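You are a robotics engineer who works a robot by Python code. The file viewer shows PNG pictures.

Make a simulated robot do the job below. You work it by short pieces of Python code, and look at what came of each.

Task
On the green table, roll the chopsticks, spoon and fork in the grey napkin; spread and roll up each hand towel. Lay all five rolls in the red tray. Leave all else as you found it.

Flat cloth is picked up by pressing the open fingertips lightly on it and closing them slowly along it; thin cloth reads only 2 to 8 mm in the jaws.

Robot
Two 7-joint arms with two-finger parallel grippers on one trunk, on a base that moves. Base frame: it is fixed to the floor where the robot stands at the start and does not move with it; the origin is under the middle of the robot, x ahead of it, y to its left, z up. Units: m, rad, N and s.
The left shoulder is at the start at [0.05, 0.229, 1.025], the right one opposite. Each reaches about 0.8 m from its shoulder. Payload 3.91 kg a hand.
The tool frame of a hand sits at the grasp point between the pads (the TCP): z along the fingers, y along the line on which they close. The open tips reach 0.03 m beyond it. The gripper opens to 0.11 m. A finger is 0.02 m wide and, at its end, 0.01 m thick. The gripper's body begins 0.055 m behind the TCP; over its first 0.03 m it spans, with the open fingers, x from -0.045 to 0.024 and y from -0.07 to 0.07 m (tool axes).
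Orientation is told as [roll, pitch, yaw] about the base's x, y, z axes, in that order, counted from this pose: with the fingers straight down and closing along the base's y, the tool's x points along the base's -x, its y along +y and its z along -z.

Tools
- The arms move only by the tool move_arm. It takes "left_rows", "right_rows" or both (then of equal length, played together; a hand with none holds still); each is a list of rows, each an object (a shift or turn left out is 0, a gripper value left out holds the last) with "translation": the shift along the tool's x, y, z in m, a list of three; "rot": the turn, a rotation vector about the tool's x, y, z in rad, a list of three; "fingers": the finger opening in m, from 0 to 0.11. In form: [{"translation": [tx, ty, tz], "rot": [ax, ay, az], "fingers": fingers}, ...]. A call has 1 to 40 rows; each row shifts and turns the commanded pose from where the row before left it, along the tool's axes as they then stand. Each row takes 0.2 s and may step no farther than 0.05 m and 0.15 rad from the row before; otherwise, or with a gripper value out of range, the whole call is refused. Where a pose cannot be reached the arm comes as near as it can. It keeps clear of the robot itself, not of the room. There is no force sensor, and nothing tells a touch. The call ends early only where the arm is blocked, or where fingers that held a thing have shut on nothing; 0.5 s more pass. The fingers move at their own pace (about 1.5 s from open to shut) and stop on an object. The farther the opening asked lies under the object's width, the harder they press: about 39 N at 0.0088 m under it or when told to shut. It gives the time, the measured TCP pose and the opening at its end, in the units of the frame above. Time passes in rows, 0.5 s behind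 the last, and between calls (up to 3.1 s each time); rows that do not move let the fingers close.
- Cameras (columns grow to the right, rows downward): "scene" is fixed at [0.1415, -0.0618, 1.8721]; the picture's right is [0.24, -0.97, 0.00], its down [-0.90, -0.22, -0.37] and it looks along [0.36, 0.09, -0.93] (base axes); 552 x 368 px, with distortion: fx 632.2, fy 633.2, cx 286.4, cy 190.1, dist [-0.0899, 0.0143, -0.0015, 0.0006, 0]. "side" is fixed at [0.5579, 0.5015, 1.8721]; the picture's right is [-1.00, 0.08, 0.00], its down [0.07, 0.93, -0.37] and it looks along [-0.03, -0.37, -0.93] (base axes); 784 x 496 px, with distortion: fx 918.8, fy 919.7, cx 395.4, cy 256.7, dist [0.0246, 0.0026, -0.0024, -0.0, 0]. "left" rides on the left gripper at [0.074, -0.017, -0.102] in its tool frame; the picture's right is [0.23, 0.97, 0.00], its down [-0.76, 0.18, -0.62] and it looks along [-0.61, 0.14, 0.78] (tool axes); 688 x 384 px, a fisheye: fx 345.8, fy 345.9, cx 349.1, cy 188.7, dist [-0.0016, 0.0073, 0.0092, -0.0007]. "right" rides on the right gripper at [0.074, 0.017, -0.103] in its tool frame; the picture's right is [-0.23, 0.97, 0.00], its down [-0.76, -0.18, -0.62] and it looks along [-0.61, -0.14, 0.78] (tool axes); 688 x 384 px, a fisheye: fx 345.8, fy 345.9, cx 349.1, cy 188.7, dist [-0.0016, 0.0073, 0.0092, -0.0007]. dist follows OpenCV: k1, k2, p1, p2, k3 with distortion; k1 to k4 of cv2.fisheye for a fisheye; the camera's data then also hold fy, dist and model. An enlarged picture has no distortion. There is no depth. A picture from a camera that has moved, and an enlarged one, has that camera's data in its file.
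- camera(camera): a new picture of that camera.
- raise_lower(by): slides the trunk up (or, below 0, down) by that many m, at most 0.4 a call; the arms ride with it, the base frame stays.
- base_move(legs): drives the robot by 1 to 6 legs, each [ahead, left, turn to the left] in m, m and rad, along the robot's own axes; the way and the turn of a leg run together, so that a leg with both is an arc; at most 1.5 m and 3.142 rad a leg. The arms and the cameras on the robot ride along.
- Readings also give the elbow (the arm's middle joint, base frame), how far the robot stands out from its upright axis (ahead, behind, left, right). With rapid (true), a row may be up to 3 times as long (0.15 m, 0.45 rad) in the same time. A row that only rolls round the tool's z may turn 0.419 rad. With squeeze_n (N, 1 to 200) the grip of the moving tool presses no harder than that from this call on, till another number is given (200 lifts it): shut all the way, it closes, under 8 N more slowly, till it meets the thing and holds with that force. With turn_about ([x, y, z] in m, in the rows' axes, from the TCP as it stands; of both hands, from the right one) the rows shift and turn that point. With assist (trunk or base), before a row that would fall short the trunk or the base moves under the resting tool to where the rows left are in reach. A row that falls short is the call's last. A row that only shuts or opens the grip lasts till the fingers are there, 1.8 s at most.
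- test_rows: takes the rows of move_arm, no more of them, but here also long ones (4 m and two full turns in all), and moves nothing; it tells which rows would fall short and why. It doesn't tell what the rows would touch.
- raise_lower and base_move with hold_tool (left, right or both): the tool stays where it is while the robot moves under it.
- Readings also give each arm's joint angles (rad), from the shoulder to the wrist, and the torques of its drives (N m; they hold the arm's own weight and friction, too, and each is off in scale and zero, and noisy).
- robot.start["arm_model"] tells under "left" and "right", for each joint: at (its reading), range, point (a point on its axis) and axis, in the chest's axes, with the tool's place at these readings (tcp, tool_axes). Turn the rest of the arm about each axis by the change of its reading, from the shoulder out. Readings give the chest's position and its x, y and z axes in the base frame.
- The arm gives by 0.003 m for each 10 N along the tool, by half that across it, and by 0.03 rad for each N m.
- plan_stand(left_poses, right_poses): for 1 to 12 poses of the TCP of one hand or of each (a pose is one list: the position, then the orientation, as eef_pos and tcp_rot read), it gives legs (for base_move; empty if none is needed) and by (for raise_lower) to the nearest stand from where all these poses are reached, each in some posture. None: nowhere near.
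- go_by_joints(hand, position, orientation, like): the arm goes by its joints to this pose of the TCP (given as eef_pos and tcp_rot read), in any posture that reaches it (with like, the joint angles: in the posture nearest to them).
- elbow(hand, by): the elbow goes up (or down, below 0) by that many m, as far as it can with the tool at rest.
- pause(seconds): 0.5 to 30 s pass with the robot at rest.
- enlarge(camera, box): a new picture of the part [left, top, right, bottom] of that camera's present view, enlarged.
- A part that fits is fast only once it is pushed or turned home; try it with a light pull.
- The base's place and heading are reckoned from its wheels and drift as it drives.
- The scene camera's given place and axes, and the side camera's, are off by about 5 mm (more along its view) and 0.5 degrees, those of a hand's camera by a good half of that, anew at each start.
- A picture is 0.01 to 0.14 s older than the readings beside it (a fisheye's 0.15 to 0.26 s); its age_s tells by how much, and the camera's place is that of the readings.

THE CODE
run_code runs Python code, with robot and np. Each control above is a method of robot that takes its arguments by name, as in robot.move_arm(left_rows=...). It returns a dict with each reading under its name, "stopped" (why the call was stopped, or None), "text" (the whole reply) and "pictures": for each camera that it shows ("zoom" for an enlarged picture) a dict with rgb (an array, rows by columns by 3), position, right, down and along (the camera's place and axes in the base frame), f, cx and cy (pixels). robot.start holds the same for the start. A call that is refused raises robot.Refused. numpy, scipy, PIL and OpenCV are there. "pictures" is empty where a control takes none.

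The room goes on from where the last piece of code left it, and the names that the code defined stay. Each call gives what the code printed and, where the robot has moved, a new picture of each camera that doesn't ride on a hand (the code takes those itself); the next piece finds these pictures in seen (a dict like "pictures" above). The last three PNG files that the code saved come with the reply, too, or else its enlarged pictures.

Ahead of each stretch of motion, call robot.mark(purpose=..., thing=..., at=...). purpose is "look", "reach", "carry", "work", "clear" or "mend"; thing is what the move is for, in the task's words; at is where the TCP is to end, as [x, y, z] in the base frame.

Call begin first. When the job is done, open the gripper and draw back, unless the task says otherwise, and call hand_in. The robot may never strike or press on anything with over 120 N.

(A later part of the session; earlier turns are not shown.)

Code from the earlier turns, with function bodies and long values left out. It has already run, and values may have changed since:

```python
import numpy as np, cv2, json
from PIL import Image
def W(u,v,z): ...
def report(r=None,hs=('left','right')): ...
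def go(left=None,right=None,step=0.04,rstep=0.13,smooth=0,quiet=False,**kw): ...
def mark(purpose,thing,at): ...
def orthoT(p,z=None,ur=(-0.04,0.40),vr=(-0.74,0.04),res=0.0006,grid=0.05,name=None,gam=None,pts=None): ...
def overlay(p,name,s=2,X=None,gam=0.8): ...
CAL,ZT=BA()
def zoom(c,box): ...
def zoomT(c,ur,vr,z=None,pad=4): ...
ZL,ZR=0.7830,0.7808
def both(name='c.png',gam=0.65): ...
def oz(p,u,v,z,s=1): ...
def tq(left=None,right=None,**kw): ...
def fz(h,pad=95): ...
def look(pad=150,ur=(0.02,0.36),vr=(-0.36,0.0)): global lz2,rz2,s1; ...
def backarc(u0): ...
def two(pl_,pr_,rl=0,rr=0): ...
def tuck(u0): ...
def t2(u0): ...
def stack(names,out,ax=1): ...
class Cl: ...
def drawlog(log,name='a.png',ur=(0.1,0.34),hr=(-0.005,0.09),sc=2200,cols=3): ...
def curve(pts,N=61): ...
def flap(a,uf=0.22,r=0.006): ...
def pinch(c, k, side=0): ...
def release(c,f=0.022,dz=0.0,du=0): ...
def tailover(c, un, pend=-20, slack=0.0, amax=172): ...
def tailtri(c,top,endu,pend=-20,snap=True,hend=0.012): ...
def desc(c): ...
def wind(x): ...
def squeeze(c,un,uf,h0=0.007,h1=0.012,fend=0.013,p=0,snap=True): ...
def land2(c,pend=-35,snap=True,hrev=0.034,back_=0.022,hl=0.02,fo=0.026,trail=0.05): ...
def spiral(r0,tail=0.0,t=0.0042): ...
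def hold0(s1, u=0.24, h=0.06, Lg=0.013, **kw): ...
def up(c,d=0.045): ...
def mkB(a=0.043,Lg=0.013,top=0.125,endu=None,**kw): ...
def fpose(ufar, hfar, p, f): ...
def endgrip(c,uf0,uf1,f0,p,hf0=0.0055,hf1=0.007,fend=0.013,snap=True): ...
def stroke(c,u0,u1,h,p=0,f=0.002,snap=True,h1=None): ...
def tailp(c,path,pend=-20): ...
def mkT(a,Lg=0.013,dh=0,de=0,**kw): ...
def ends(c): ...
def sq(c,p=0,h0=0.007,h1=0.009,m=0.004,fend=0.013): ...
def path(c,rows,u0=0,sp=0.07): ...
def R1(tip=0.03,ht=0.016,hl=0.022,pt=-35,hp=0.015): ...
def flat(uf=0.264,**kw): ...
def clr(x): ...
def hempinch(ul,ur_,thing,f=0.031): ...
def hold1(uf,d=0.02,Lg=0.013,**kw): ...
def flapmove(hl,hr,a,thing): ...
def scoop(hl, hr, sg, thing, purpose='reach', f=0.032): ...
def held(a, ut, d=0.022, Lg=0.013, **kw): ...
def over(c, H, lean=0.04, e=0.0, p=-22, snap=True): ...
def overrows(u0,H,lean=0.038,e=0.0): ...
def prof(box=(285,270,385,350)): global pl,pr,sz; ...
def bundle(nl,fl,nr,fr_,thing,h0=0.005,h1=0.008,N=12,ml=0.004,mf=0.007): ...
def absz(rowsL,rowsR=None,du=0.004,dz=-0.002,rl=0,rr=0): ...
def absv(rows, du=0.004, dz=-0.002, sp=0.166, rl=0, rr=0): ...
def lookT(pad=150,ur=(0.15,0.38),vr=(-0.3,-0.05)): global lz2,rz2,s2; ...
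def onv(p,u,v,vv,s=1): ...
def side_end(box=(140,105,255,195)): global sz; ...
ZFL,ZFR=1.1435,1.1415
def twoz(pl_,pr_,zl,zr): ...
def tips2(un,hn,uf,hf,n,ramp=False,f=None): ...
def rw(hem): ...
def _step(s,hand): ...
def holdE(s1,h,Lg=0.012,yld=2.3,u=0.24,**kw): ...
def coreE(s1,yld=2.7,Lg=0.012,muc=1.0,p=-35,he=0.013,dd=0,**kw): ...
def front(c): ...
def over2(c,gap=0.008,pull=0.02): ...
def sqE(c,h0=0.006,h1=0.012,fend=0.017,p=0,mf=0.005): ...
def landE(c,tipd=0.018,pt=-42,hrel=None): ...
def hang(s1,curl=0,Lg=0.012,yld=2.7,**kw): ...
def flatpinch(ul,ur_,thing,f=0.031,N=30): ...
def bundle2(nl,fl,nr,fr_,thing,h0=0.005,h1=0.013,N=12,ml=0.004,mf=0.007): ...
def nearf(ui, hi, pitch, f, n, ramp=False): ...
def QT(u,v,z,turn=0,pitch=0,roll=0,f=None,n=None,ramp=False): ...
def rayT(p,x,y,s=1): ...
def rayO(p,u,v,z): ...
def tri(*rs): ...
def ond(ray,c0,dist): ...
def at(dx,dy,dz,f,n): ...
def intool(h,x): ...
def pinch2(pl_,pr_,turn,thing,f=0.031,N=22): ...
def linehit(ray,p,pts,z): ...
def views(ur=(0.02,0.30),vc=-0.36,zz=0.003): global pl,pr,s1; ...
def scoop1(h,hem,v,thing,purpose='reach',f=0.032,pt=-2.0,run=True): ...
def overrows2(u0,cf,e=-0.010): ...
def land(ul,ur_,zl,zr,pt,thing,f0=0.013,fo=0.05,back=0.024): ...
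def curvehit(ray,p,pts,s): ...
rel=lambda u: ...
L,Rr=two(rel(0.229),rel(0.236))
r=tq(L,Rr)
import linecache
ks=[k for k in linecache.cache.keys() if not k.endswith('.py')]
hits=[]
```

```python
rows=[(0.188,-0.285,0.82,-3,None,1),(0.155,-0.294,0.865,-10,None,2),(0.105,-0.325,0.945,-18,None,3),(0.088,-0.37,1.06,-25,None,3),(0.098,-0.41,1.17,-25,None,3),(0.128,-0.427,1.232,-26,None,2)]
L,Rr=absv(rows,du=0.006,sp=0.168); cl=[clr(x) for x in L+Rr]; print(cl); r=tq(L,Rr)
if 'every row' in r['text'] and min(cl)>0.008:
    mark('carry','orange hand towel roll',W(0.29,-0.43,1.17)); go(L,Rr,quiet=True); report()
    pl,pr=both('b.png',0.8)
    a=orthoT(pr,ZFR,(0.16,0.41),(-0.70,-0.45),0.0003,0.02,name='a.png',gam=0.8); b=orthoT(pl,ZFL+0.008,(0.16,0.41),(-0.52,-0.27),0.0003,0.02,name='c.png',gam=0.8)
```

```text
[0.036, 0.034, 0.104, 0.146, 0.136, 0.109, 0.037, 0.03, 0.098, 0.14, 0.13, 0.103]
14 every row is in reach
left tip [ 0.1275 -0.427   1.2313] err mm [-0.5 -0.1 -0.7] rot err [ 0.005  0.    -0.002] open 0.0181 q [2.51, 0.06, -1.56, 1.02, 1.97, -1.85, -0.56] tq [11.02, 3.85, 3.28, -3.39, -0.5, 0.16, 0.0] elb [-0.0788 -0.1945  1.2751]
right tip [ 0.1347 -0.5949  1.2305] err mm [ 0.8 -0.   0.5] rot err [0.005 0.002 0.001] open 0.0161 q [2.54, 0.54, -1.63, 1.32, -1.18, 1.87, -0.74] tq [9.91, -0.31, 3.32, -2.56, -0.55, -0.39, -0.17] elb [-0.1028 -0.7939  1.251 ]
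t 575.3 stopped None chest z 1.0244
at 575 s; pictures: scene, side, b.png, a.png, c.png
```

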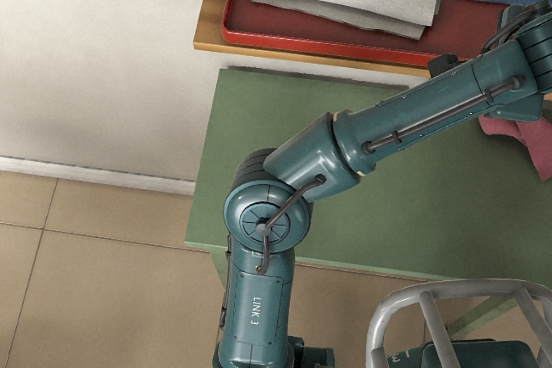

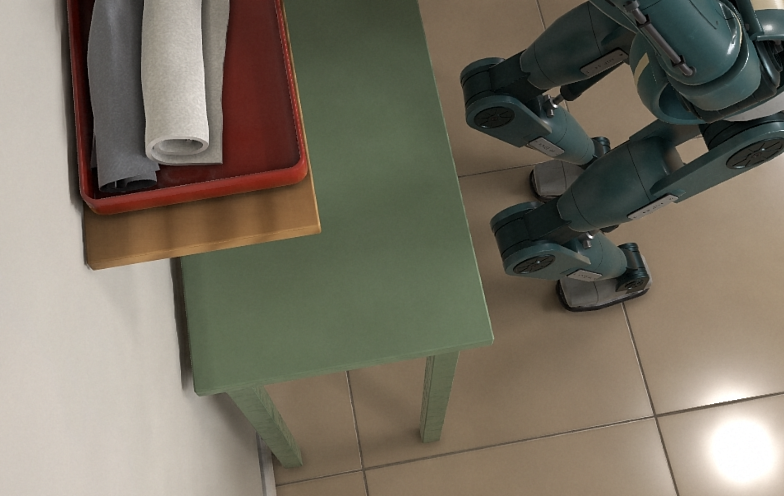

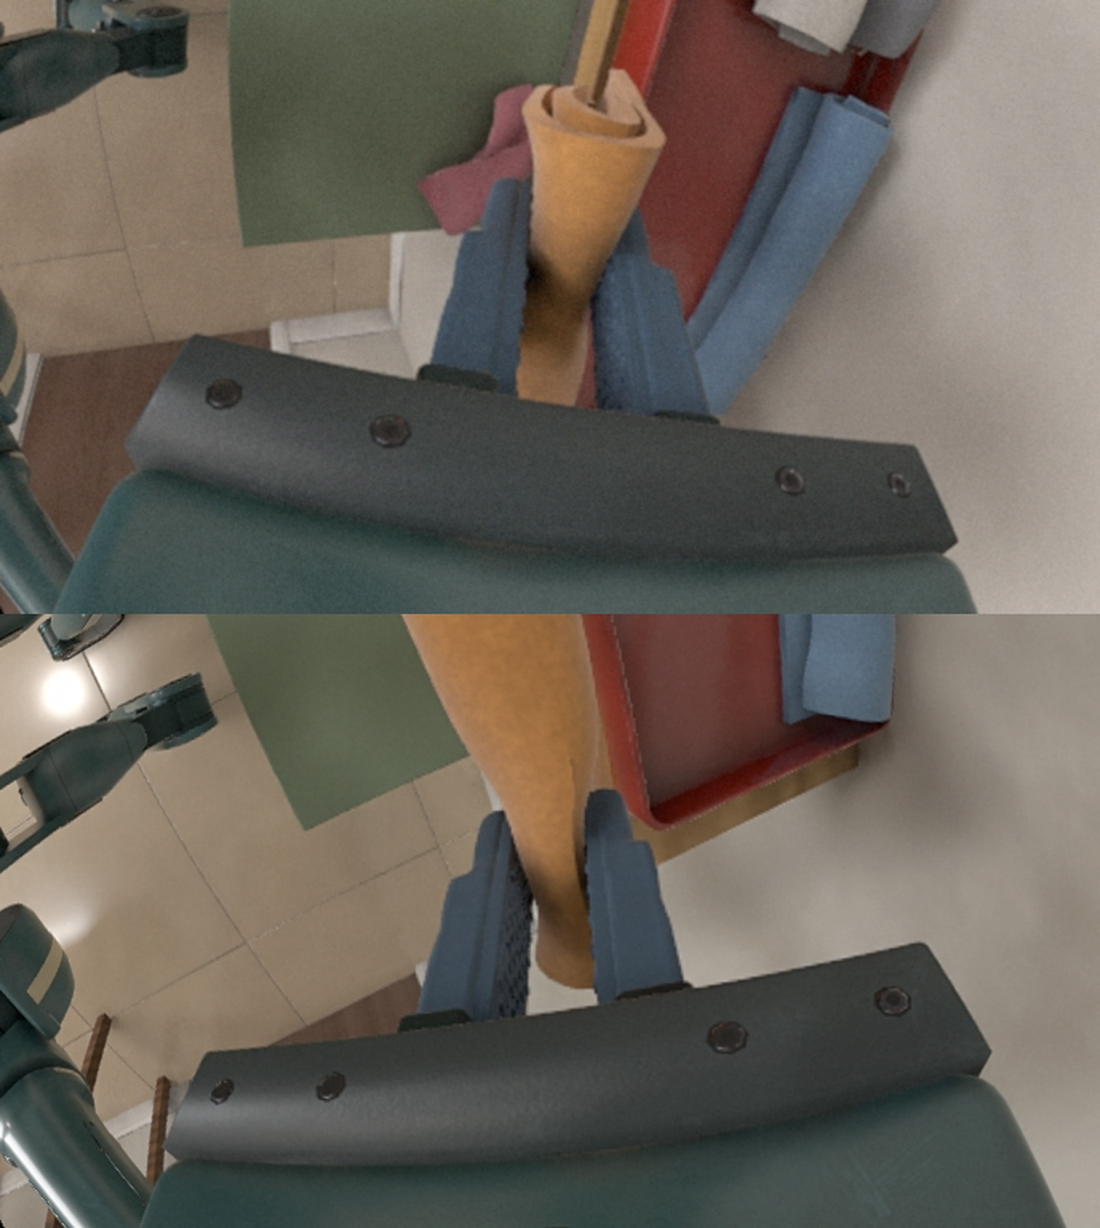

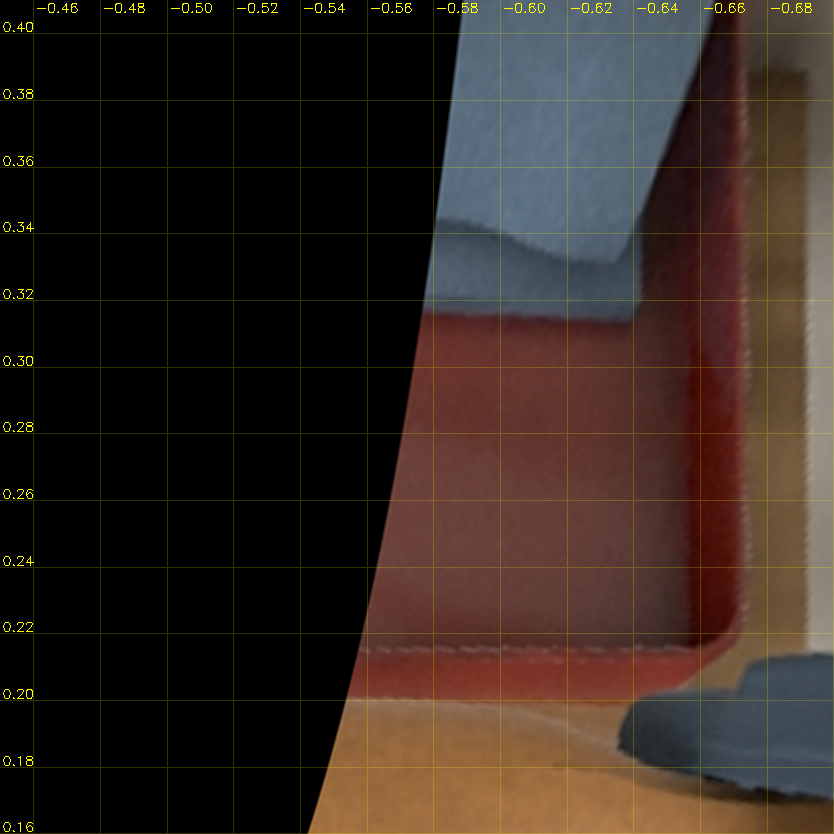

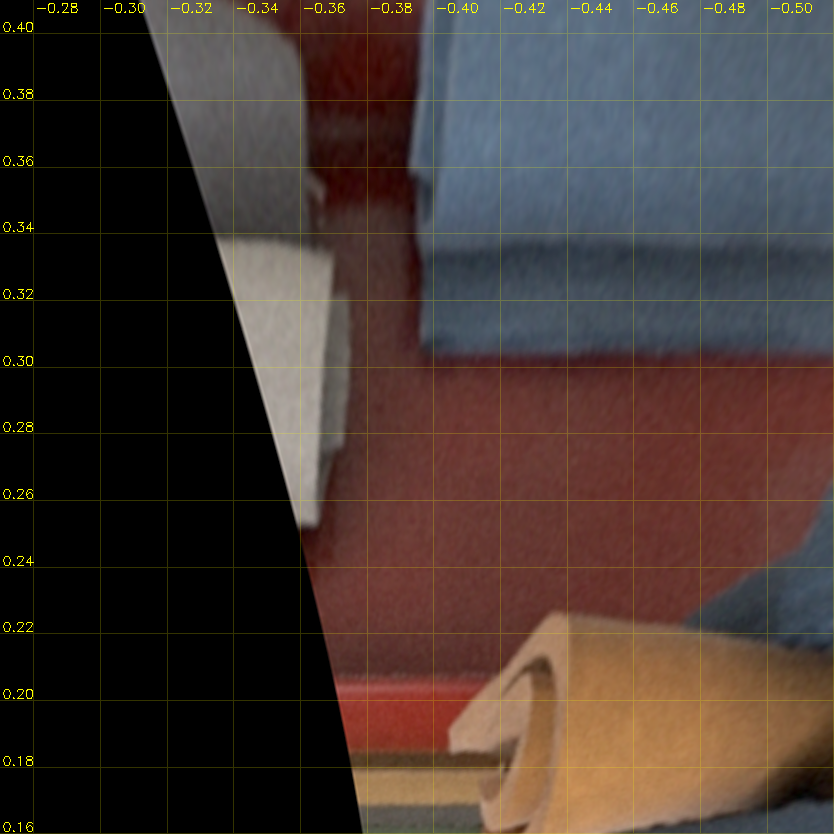

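```python
VL,VR=-0.432,-0.600
rows=[(0.137,-0.430,1.210,-27,None,1),(0.167,VL,1.201,-30,None,1),(0.203,VL,1.197,-33,None,1),(0.245,VL,1.181,-37,None,2),(0.275,VL,1.170,-40,None,2),(0.295,VL,1.167,-42,None,1)]
L,Rr=absv(rows,du=0.007,sp=0.168); r=tq(L,Rr)
if 'every row' in r['text']:
    mark('carry','orange hand towel roll',L[-1]); go(L,Rr,quiet=True); report()
    rz2=fz('right',170); lz2=fz('left',170); overlay(rz2,'b.png',1.2); overlay(lz2,'c.png',1.2)
```

```text
8 every row is in reach
left tip [ 0.2946 -0.432   1.1666] err mm [-0.3 -0.  -0.3] rot err [-0.002  0.004  0.001] open 0.0146 q [2.28, 0.01, -1.71, 0.92, 1.64, -1.44, -0.66] tq [13.91, 4.06, 3.6, -3.19, -0.64, 0.14, -0.01] elb [-0.0251 -0.2107  1.225 ]
right tip [ 0.3031 -0.5993  1.1654] err mm [1.2 0.5 0.5] rot err [0.005 0.004 0.005] open 0.0148 q [2.3, 0.51, -1.74, 1.24, -1.52, 1.41, -0.84] tq [13.02, -0.25, 5.22, -2.46, -0.77, -0.26, -0.2] elb [-0.0486 -0.785   1.209 ]
t 578.5 stopped None chest z 1.025
at 579 s; pictures: scene, side, b.png, c.png
```

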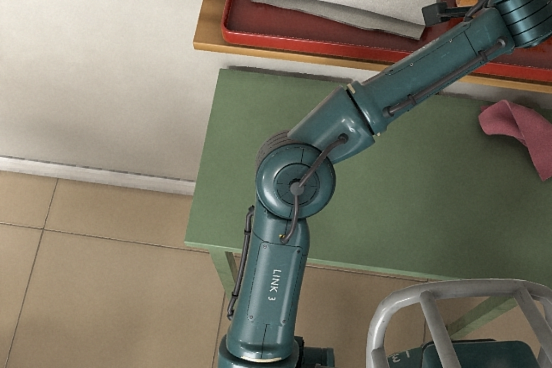

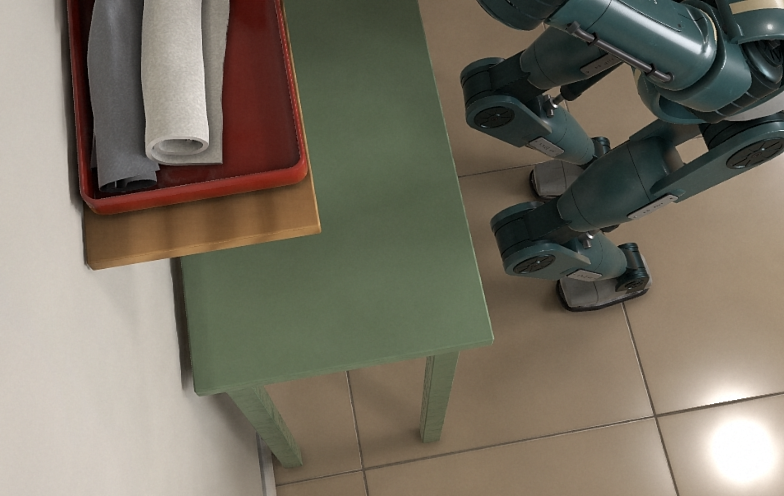

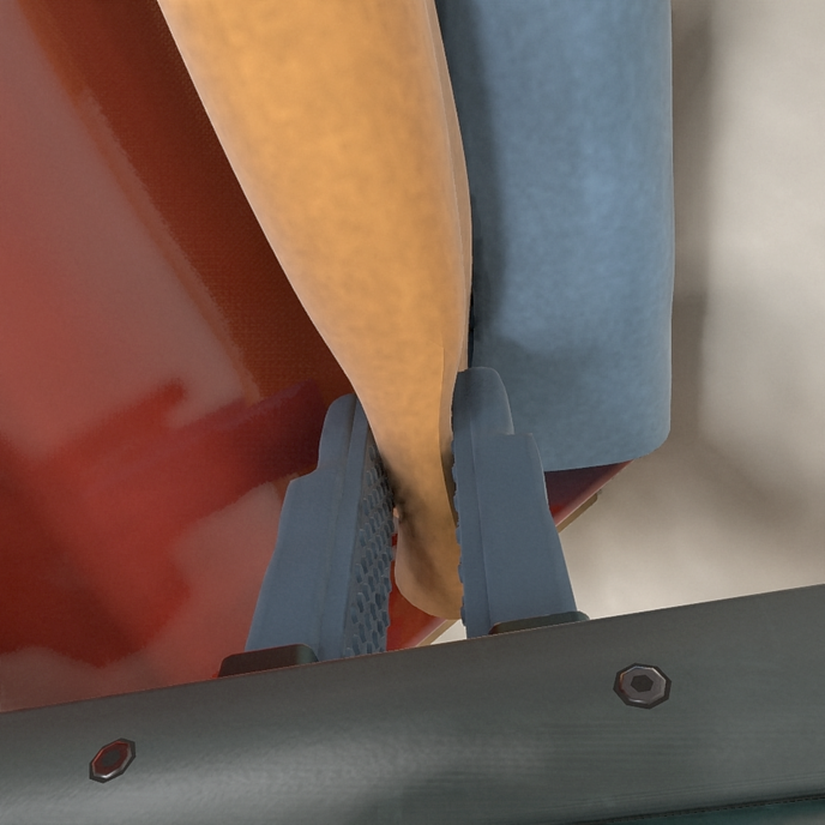

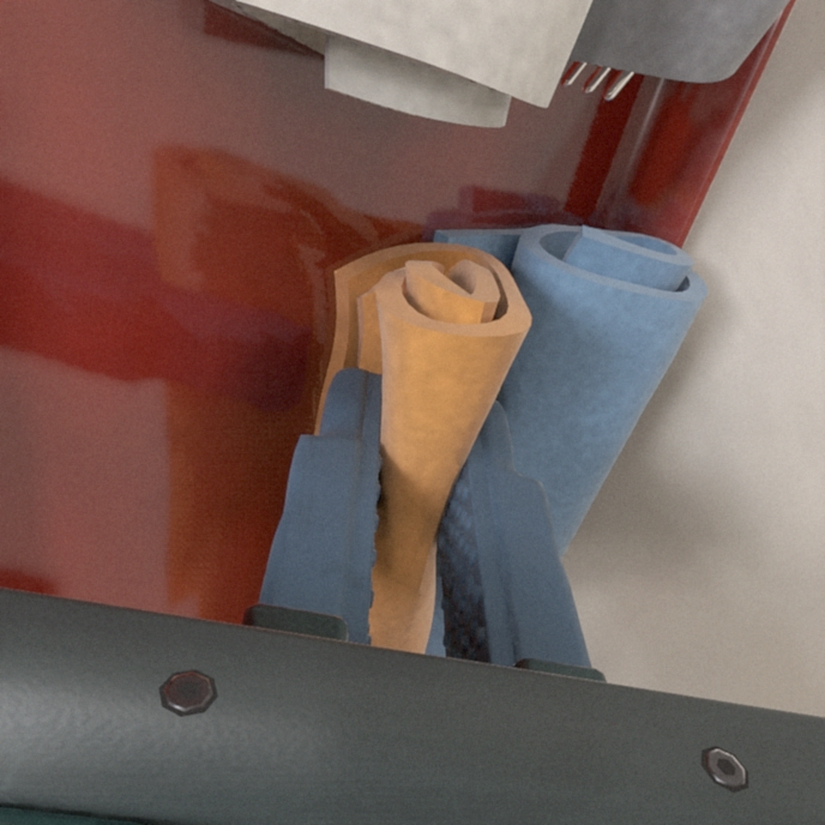

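```python
print('L hem',oz(lz2,335,270,1.148,1.2),oz(lz2,318,420,1.148,1.2),'blue hem',oz(lz2,436,232,1.1465,1.2))
def land2(ul,ur_,zl,zr,pt,f0=0.0145,fo=0.05,back=0.022,up=(0.004,0.003)):
    a=np.radians(-pt); ca,sa=np.cos(a),np.sin(a)
    def rows(u,z,up):
        nu,nz=u-f0/2*ca,z-f0/2*sa
        r=[(u,z,pt,None,2)]
        for k,(fr,ff,uu) in enumerate([(0.25,f0+0.004,0.5),(0.55,0.026,1),(0.85,0.038,1.2),(1.0,fo,1.4)]):
            fg=f0+(fo-f0)*fr; r.append((nu-back*fr+fg/2*ca,nz+up*uu+fg/2*sa,pt,ff,1))
        return r,[(r[-1][0]-0.02,r[-1][1]+0.008,pt,fo,2)]
    (a1,a2),(b1,b2)=rows(ul,zl,up[0]),rows(ur_,zr,up[1])
    print(np.round([x[:2] for x in a1+a2],4).tolist())
    return absz(a1,b1,dz=0),absz(a2,b2,dz=0)
(L,Rr),(L2,R2)=land2(0.307,0.314,1.165,1.1645,-43)
L3,R3=absz([(0.235,1.228,-36,0.05,2),(0.19,1.248,-30,0.05,2)],du=0.005)
r=tq(L+L2+L3,Rr+R2+R3)
if 'every row' in r['text']:
    mark('carry','orange hand towel roll',L[0]); go(L[:1],Rr[:1],quiet=True); report()
    mark('clear','orange hand towel roll',L3[-1]); go(L[1:]+L2+L3,Rr[1:]+R2+R3,quiet=True,squeeze_n=200); report()
    pl,pr=both('b.png',0.8); lz2=zoom('left',(340,0,560,220)); overlay(lz2,'c.png',1.2); rz2=zoom('right',(340,0,560,220)); overlay(rz2,'a.png',1.2)
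```

```text
L hem [ 0.2821 -0.406   1.148 ] [ 0.2845 -0.4411  1.148 ] blue hem [ 0.3097 -0.3998  1.1465]
[[0.307, 1.165], [0.3047, 1.17], [0.302, 1.1757], [0.2993, 1.1801], [0.298, 1.1827], [0.278, 1.1907]]
12 every row is in reach
left tip [ 0.3071 -0.4326  1.1645] err mm [ 0.1 -0.5 -0.4] rot err [-0.002  0.    -0.002] open 0.0146 q [2.26, -0.0, -1.72, 0.89, 1.62, -1.42, -0.68] tq [14.72, 4.27, 3.04, -3.38, -0.82, 0.17, -0.01] elb [-0.0215 -0.2138  1.2199]
right tip [ 0.3147 -0.5997  1.1652] err mm [0.6 0.3 0.7] rot err [ 0.    -0.003 -0.   ] open 0.0148 q [2.28, 0.49, -1.74, 1.22, -1.54, 1.38, -0.84] tq [12.7, 0.03, 4.36, -2.86, -0.84, -0.38, -0.22] elb [-0.0442 -0.7802  1.2072]
t 579.5 stopped None chest z 1.025
left tip [ 0.1896 -0.4326  1.2472] err mm [-0.4 -0.6 -0.8] rot err [ 0.002 -0.001 -0.004] open 0.0503 q [2.45, -0.08, -1.57, 0.7, 1.82, -1.82, -0.77] tq [11.35, 3.62, 2.75, -3.04, -0.42, 0.36, -0.06] elb [-0.0666 -0.2368  1.262 ]
right tip [ 0.1954 -0.6003  1.2467] err mm [ 0.3 -0.3  0.6] rot err [ 0.002 -0.003 -0.001] open 0.0498 q [2.48, 0.45, -1.64, 1.1, -1.31, 1.81, -0.89] tq [10.34, -0.61, 3.58, -2.85, -0.45, -0.39, -0.26] elb [-0.0822 -0.7678  1.2509]
t 582.0 stopped None chest z 1.0246
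at 582 s; pictures: scene, side, b.png, c.png, a.png
```

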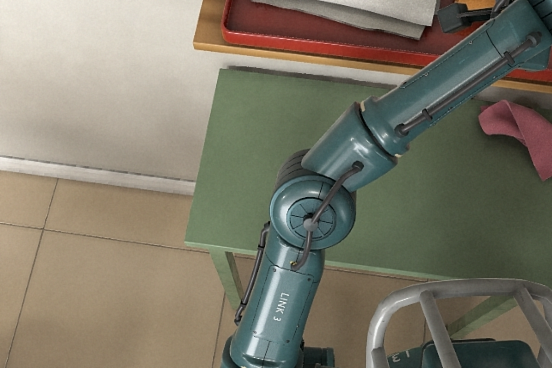

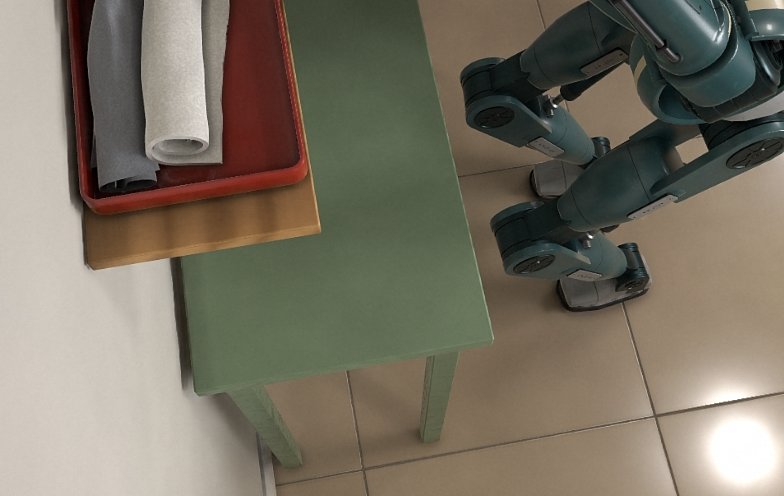

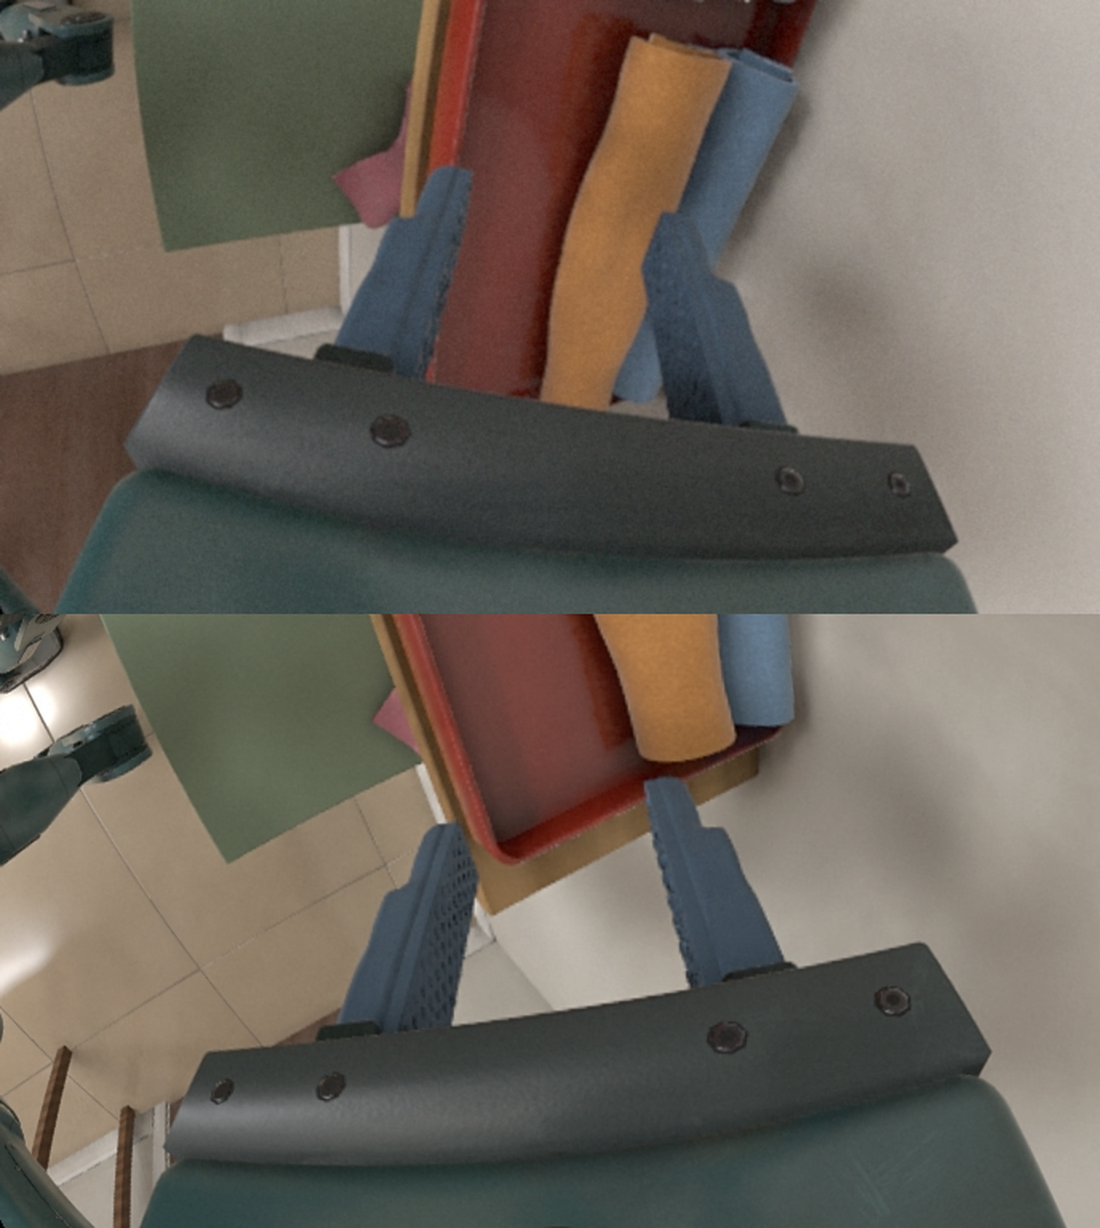

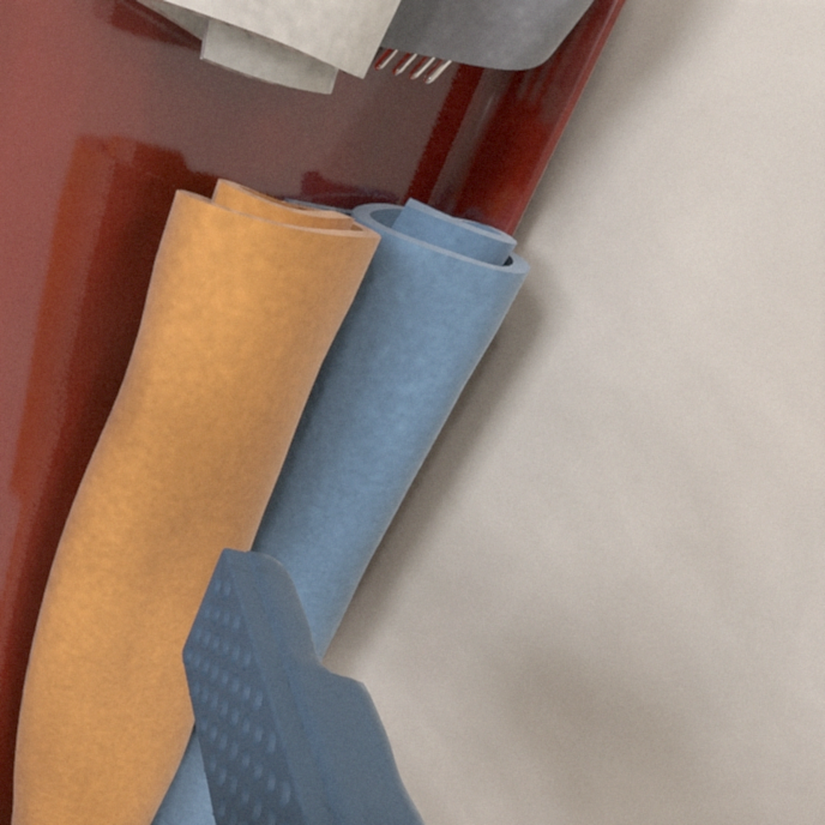

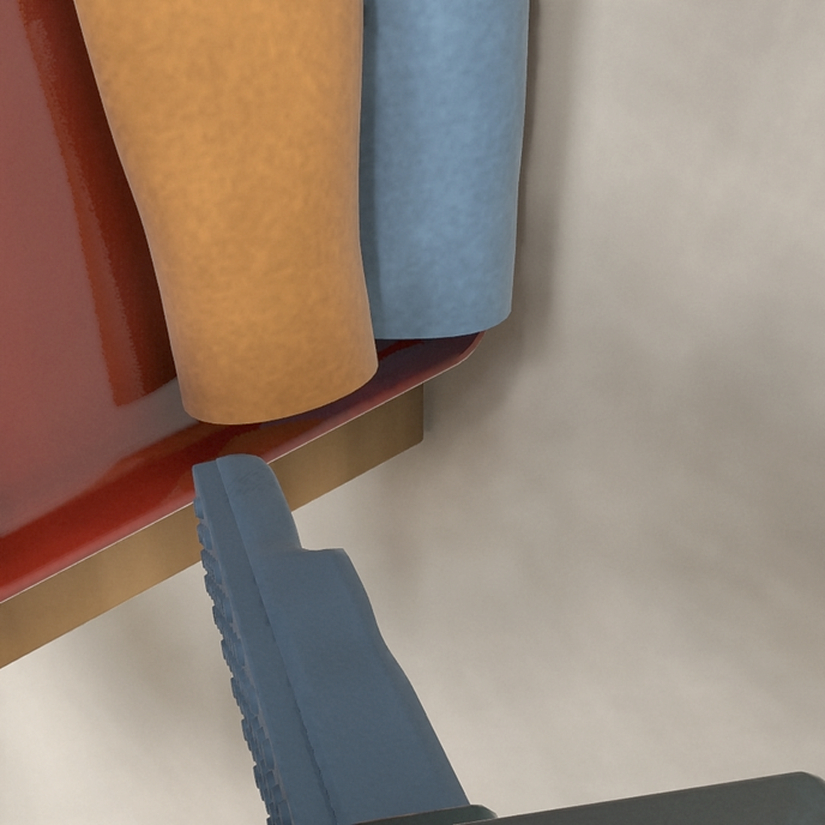

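```python
for nm,pts in [('or L end',[(177,190),(218,180),(290,226),(380,236)]),('blue L end',[(355,213),(430,240),(527,268)])]:
    print(nm,[onv(lz2,x,y,-0.398,1.2) for x,y in pts])
print('or near edge',[oz(lz2,x,y,1.16,1.2) for x,y in [(170,215),(140,330),(75,500),(15,780)]])
print('or near edge R',[oz(rz2,x,y,1.16,1.2) for x,y in [(75,5),(140,220),(185,410)]], 'far',[oz(rz2,x,y,1.18,1.2) for x,y in [(362,5),(360,220),(377,365)]])
zs=zoom('scene',(455,85,552,195)); overlay(zs,'a.png',1.6)
zl=zoom('left',(175,40,285,150)); overlay(zl,'b.png',1.2)
s1=zoomT('scene',(0.16,0.38),(-0.74,-0.48)); orthoT(s1,ZT+0.005,(0.16,0.38),(-0.74,-0.48),0.0003,0.02,name='c.png',gam=0.8)
```

```text
or L end [[0.2663, 1.1628], [0.2909, 1.147], [0.2832, 1.1822], [0.3132, 1.1812]]
blue L end [[0.324, 1.1621], [0.3334, 1.1793], [0.3516, 1.1952]]
or near edge [array([ 0.2687, -0.4038,  1.16  ]), array([ 0.2696, -0.4296,  1.16  ]), array([ 0.2644, -0.4749,  1.16  ]), array([ 0.2718, -0.5792,  1.16  ])]
or near edge R [array([ 0.2734, -0.5438,  1.16  ]), array([ 0.2809, -0.5869,  1.16  ]), array([ 0.2856, -0.6348,  1.16  ])] far [array([ 0.3299, -0.5584,  1.18  ]), array([ 0.3277, -0.6002,  1.18  ]), array([ 0.332 , -0.6369,  1.18  ])]
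at 582 s; pictures: a.png, b.png, c.png
```

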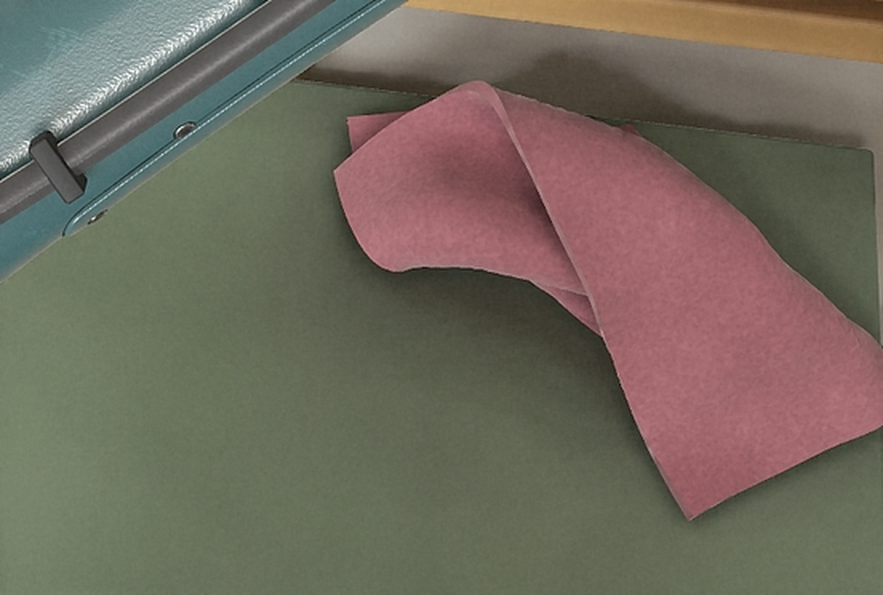

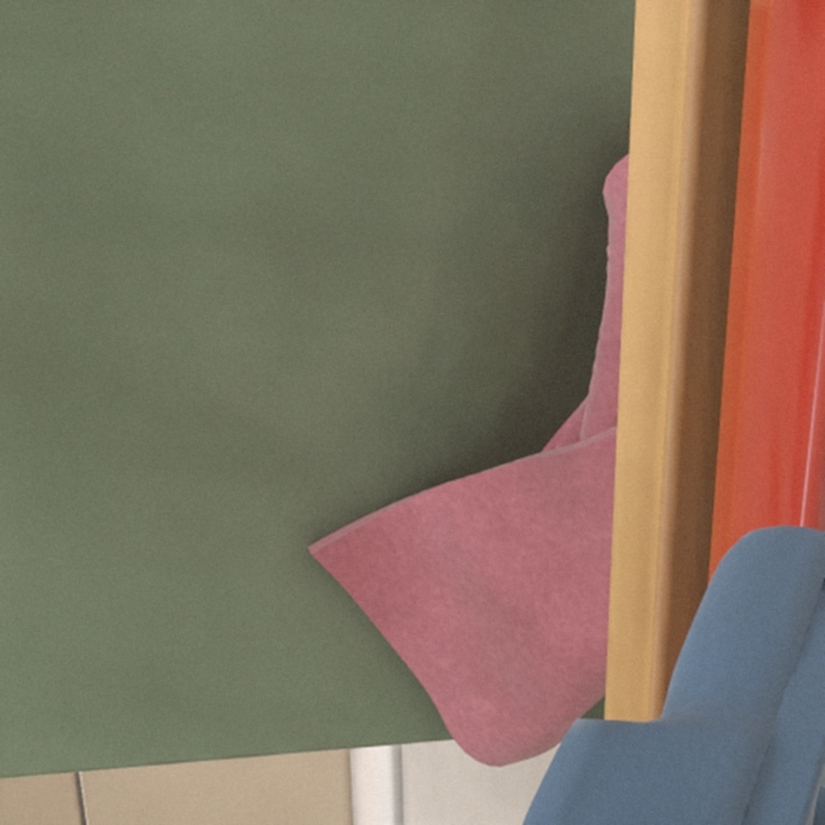

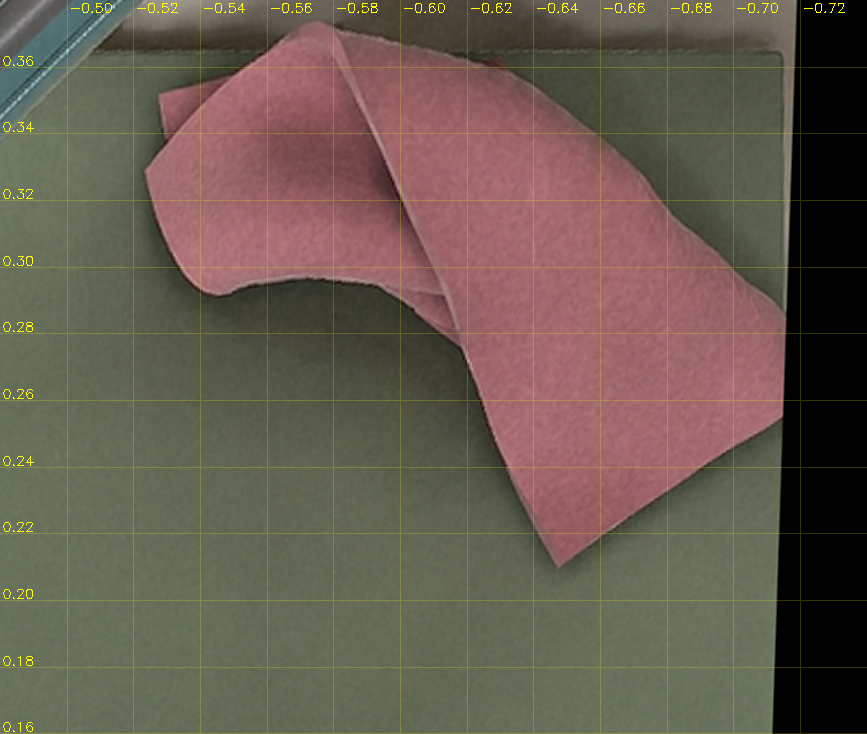

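```python
L=[QT(0.13,-0.438,1.222,0,-27,0,0.032,2),QT(0.09,-0.448,1.10,8,-25,-2,None,3),QT(0.10,-0.462,0.96,24,-20,-4,None,4),QT(0.175,-0.478,0.885,42,-17,-5,None,3),QT(0.27,-0.495,0.85,58,-16,-5,None,3)]
Rr=[QT(0.135,-0.615,1.222,0,-27,0,0.030,2),QT(0.09,-0.645,1.10,-3,-23,0,None,3),QT(0.085,-0.67,0.97,-7,-15,0,None,4),QT(0.11,-0.678,0.895,-10,-9,0,None,3),QT(0.14,-0.675,0.85,-12,-5,0,None,3)]
cl=[clr(x) for x in L+Rr]; print(cl); r=tq(L,Rr)
print(robot.start['arm_model']['left'] if False else '')
if 'every row' in r['text'] and min(cl)>0.008:
    mark('reach','pink hand towel',L[-1]); go(L,Rr,quiet=True,squeeze_n=200); report()
    pl,pr=both('a.png',0.8); rz2=fz('right',170); lz2=fz('left',170); overlay(rz2,'b.png',1.2); overlay(lz2,'c.png',1.2)
```

```text
[0.111, 0.144, 0.116, 0.034, 0.014, 0.106, 0.137, 0.113, 0.066, 0.038]
15 every row is in reach

left tip [ 0.27   -0.4945  0.8496] err mm [-0.   0.4 -0.4] rot err [ 0.002 -0.    -0.002] open 0.0325 q [1.84, -0.07, -1.92, 1.03, 1.79, -1.19, 0.49] tq [16.97, 1.8, 5.3, -2.73, -0.18, 0.08, -0.06] elb [ 0.036  -0.2335  1.1   ]
right tip [ 0.1409 -0.6751  0.8505] err mm [ 0.9 -0.1  0.5] rot err [-0.002  0.002 -0.001] open 0.0296 q [2.0, 0.96, -1.96, 1.9, -1.42, 1.41, -0.46] tq [11.14, -1.35, 5.8, -0.55, -0.11, -0.03, -0.24] elb [-0.0811 -0.8944  1.098 ]
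t 586.0 stopped None chest z 1.0246
at 586 s; pictures: scene, side, a.png, b.png, c.png
```

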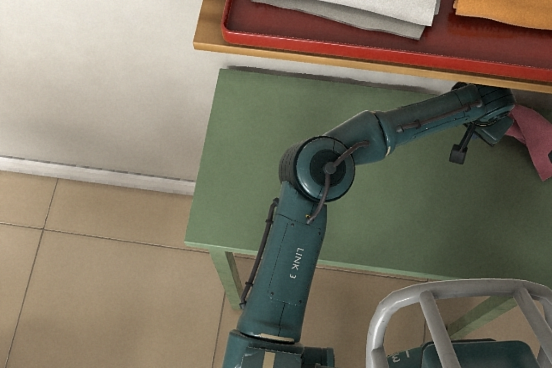

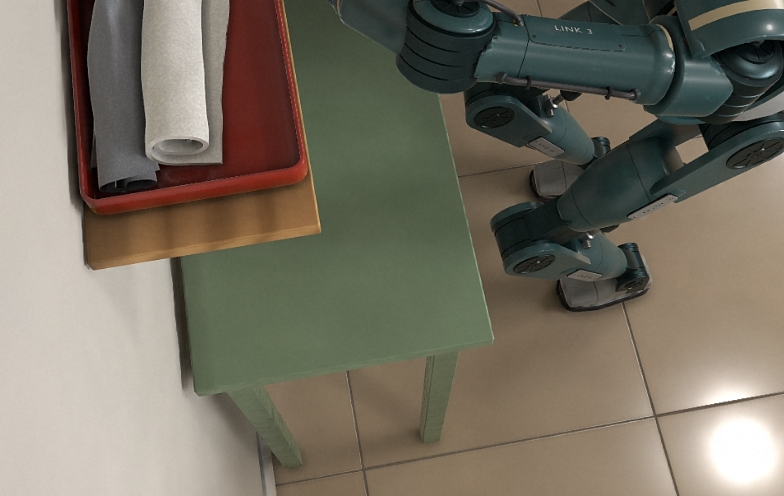

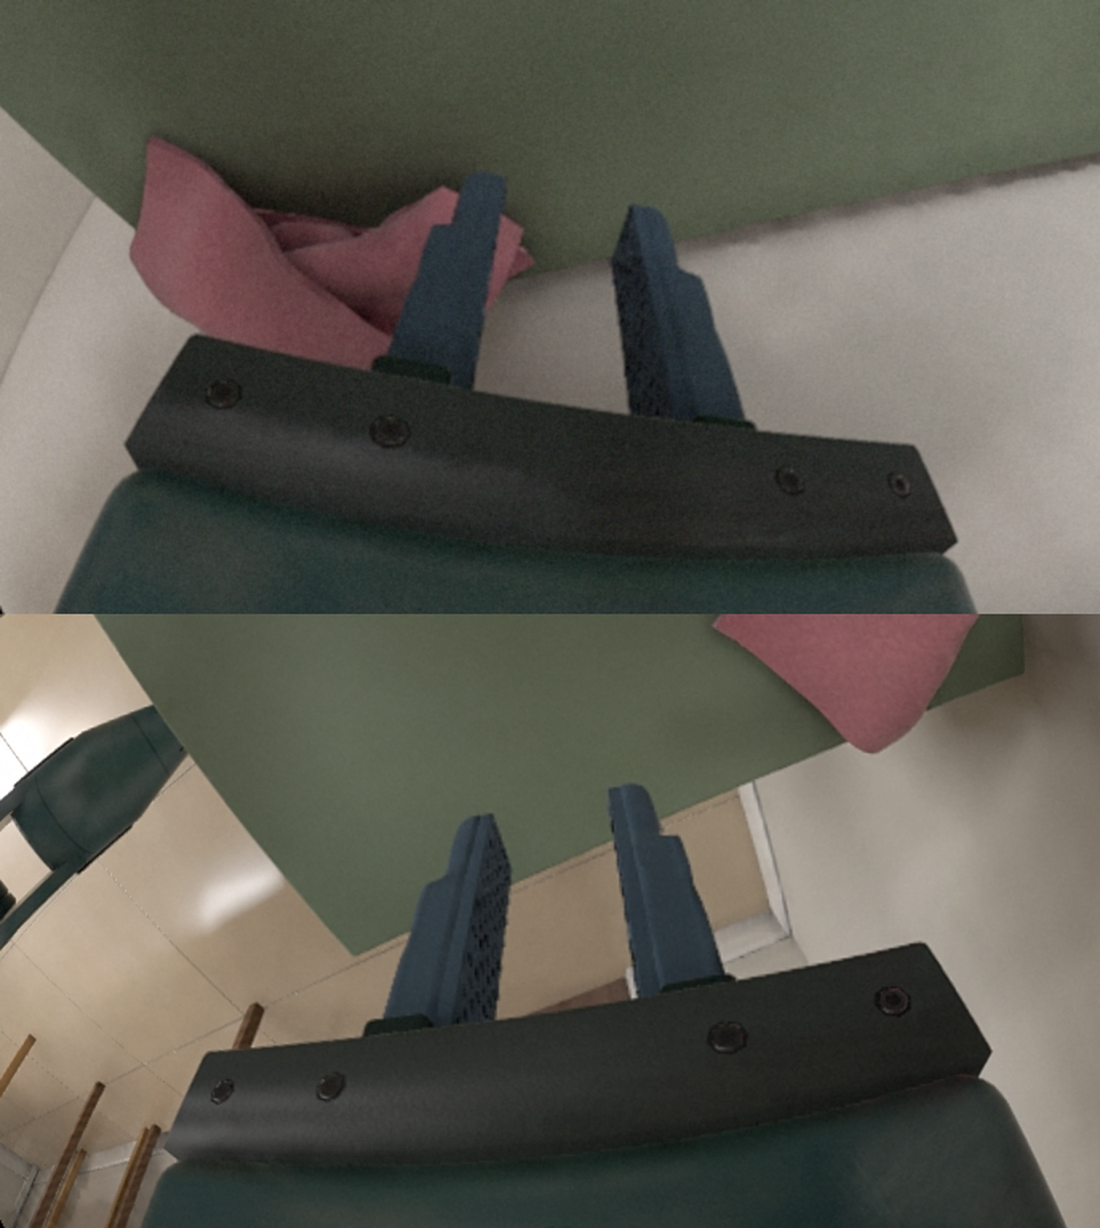

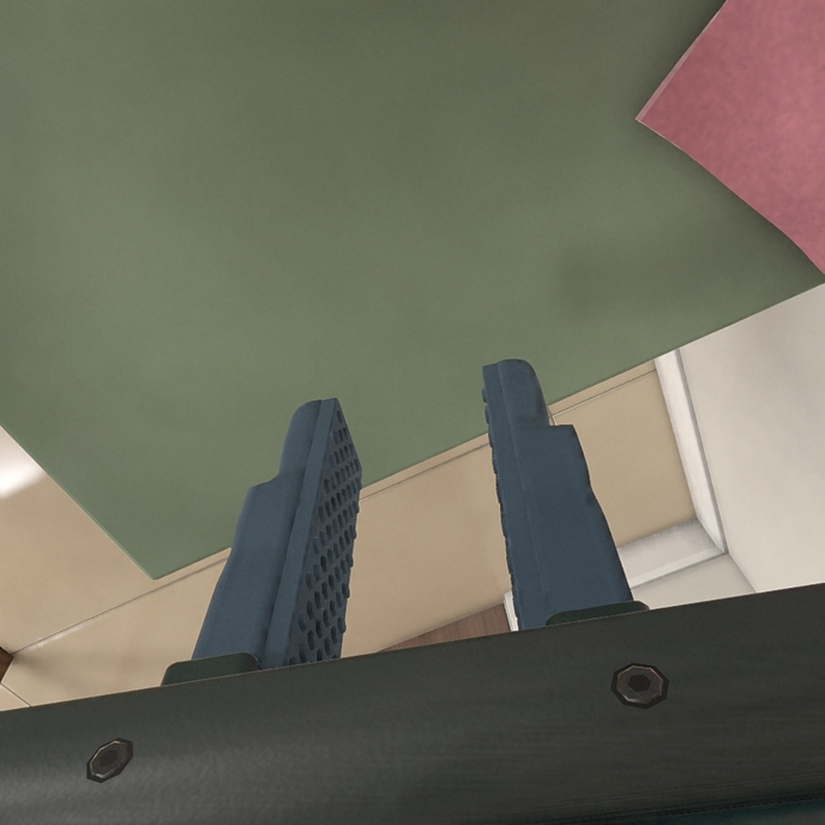

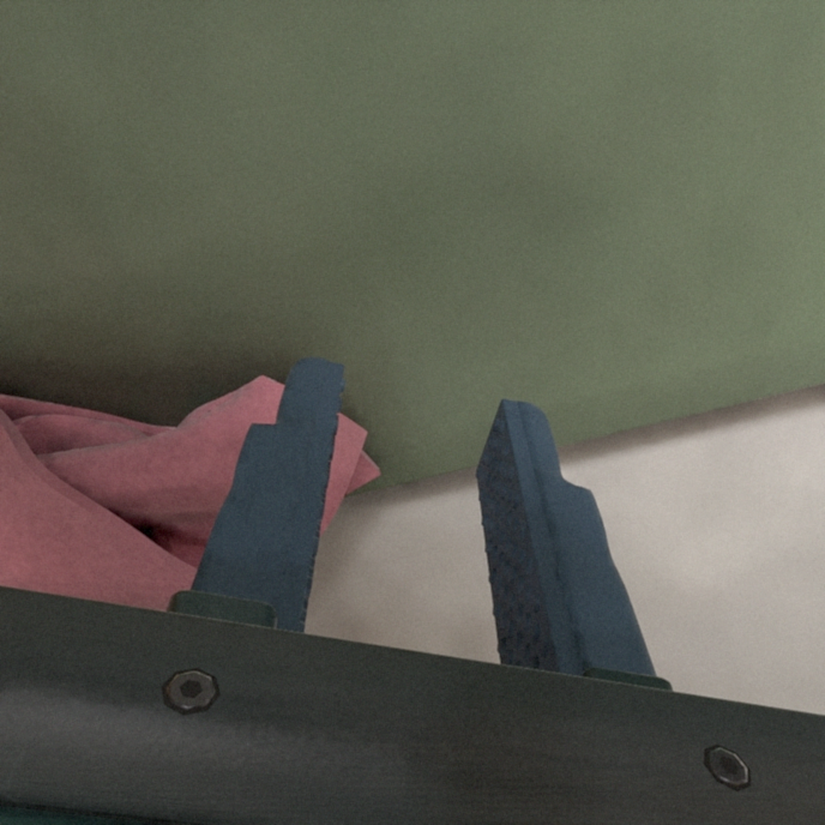

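```python
print('B',tri(rayT(lz2,366,432,1.2),rayT(zs,335,172,1.6)),oz(lz2,366,432,ZL+0.003,1.2),oz(zs,335,172,ZT+0.003,1.6))
print('C',tri(rayT(lz2,381,473,1.2),rayT(zs,348,117,1.6)),oz(lz2,381,473,ZL+0.003,1.2),oz(zs,348,117,ZT+0.003,1.6))
print('bend',tri(rayT(lz2,263,376,1.2),rayT(zs,390,270,1.6)))
print('A',tri(rayT(rz2,636,120,1.2),rayT(zs,690,519,1.6)),tri(rayT(pl,150,138,1.6),rayT(rz2,636,120,1.2)),oz(rz2,636,120,ZR+0.003,1.2),oz(zs,690,519,ZT+0.003,1.6),oz(pl,150,138,ZL+0.003,1.6))
print('A hems',oz(rz2,725,0,ZR+0.003,1.2),oz(rz2,824,272,ZR+0.003,1.2))
z2=zoom('left',(220,80,360,220)); im=z2['rgb'].astype(float); im=np.clip((im/255)**0.65*255*1.1,0,255).astype(np.uint8); Image.fromarray(im).resize((900,900)).save('a.png')
z3=zoom('left',(70,70,260,240)); im=z3['rgb'].astype(float); im=np.clip((im/255)**0.65*255*1.1,0,255).astype(np.uint8); Image.fromarray(im).save('b.png'); print(im.shape,z2['rgb'].shape)
```

```text
B (array([ 0.3201, -0.524 ,  0.8016]), [0.0035, 0.0035]) [ 0.3346 -0.5342  0.786 ] [ 0.3297 -0.5246  0.7876]
C (array([ 0.3458, -0.5291,  0.7977]), [0.0033, 0.0033]) [ 0.3583 -0.5378  0.786 ] [ 0.353  -0.5287  0.7876]
bend (array([ 0.2765, -0.5379,  0.8148]), [0.0015, 0.0015])
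A (array([ 0.2299, -0.6661,  0.7465]), [0.0015, 0.0015]) (array([ 0.2146, -0.656 ,  0.7911]), [0.0019, 0.0019]) [ 0.2187 -0.658   0.7838] [ 0.2111 -0.649   0.7876] [ 0.2142 -0.6616  0.786 ]
A hems [ 0.2448 -0.6428  0.7838] [ 0.2612 -0.7227  0.7838]
(688, 688, 3) (688, 688, 3)
at 586 s; pictures: a.png, b.png
```

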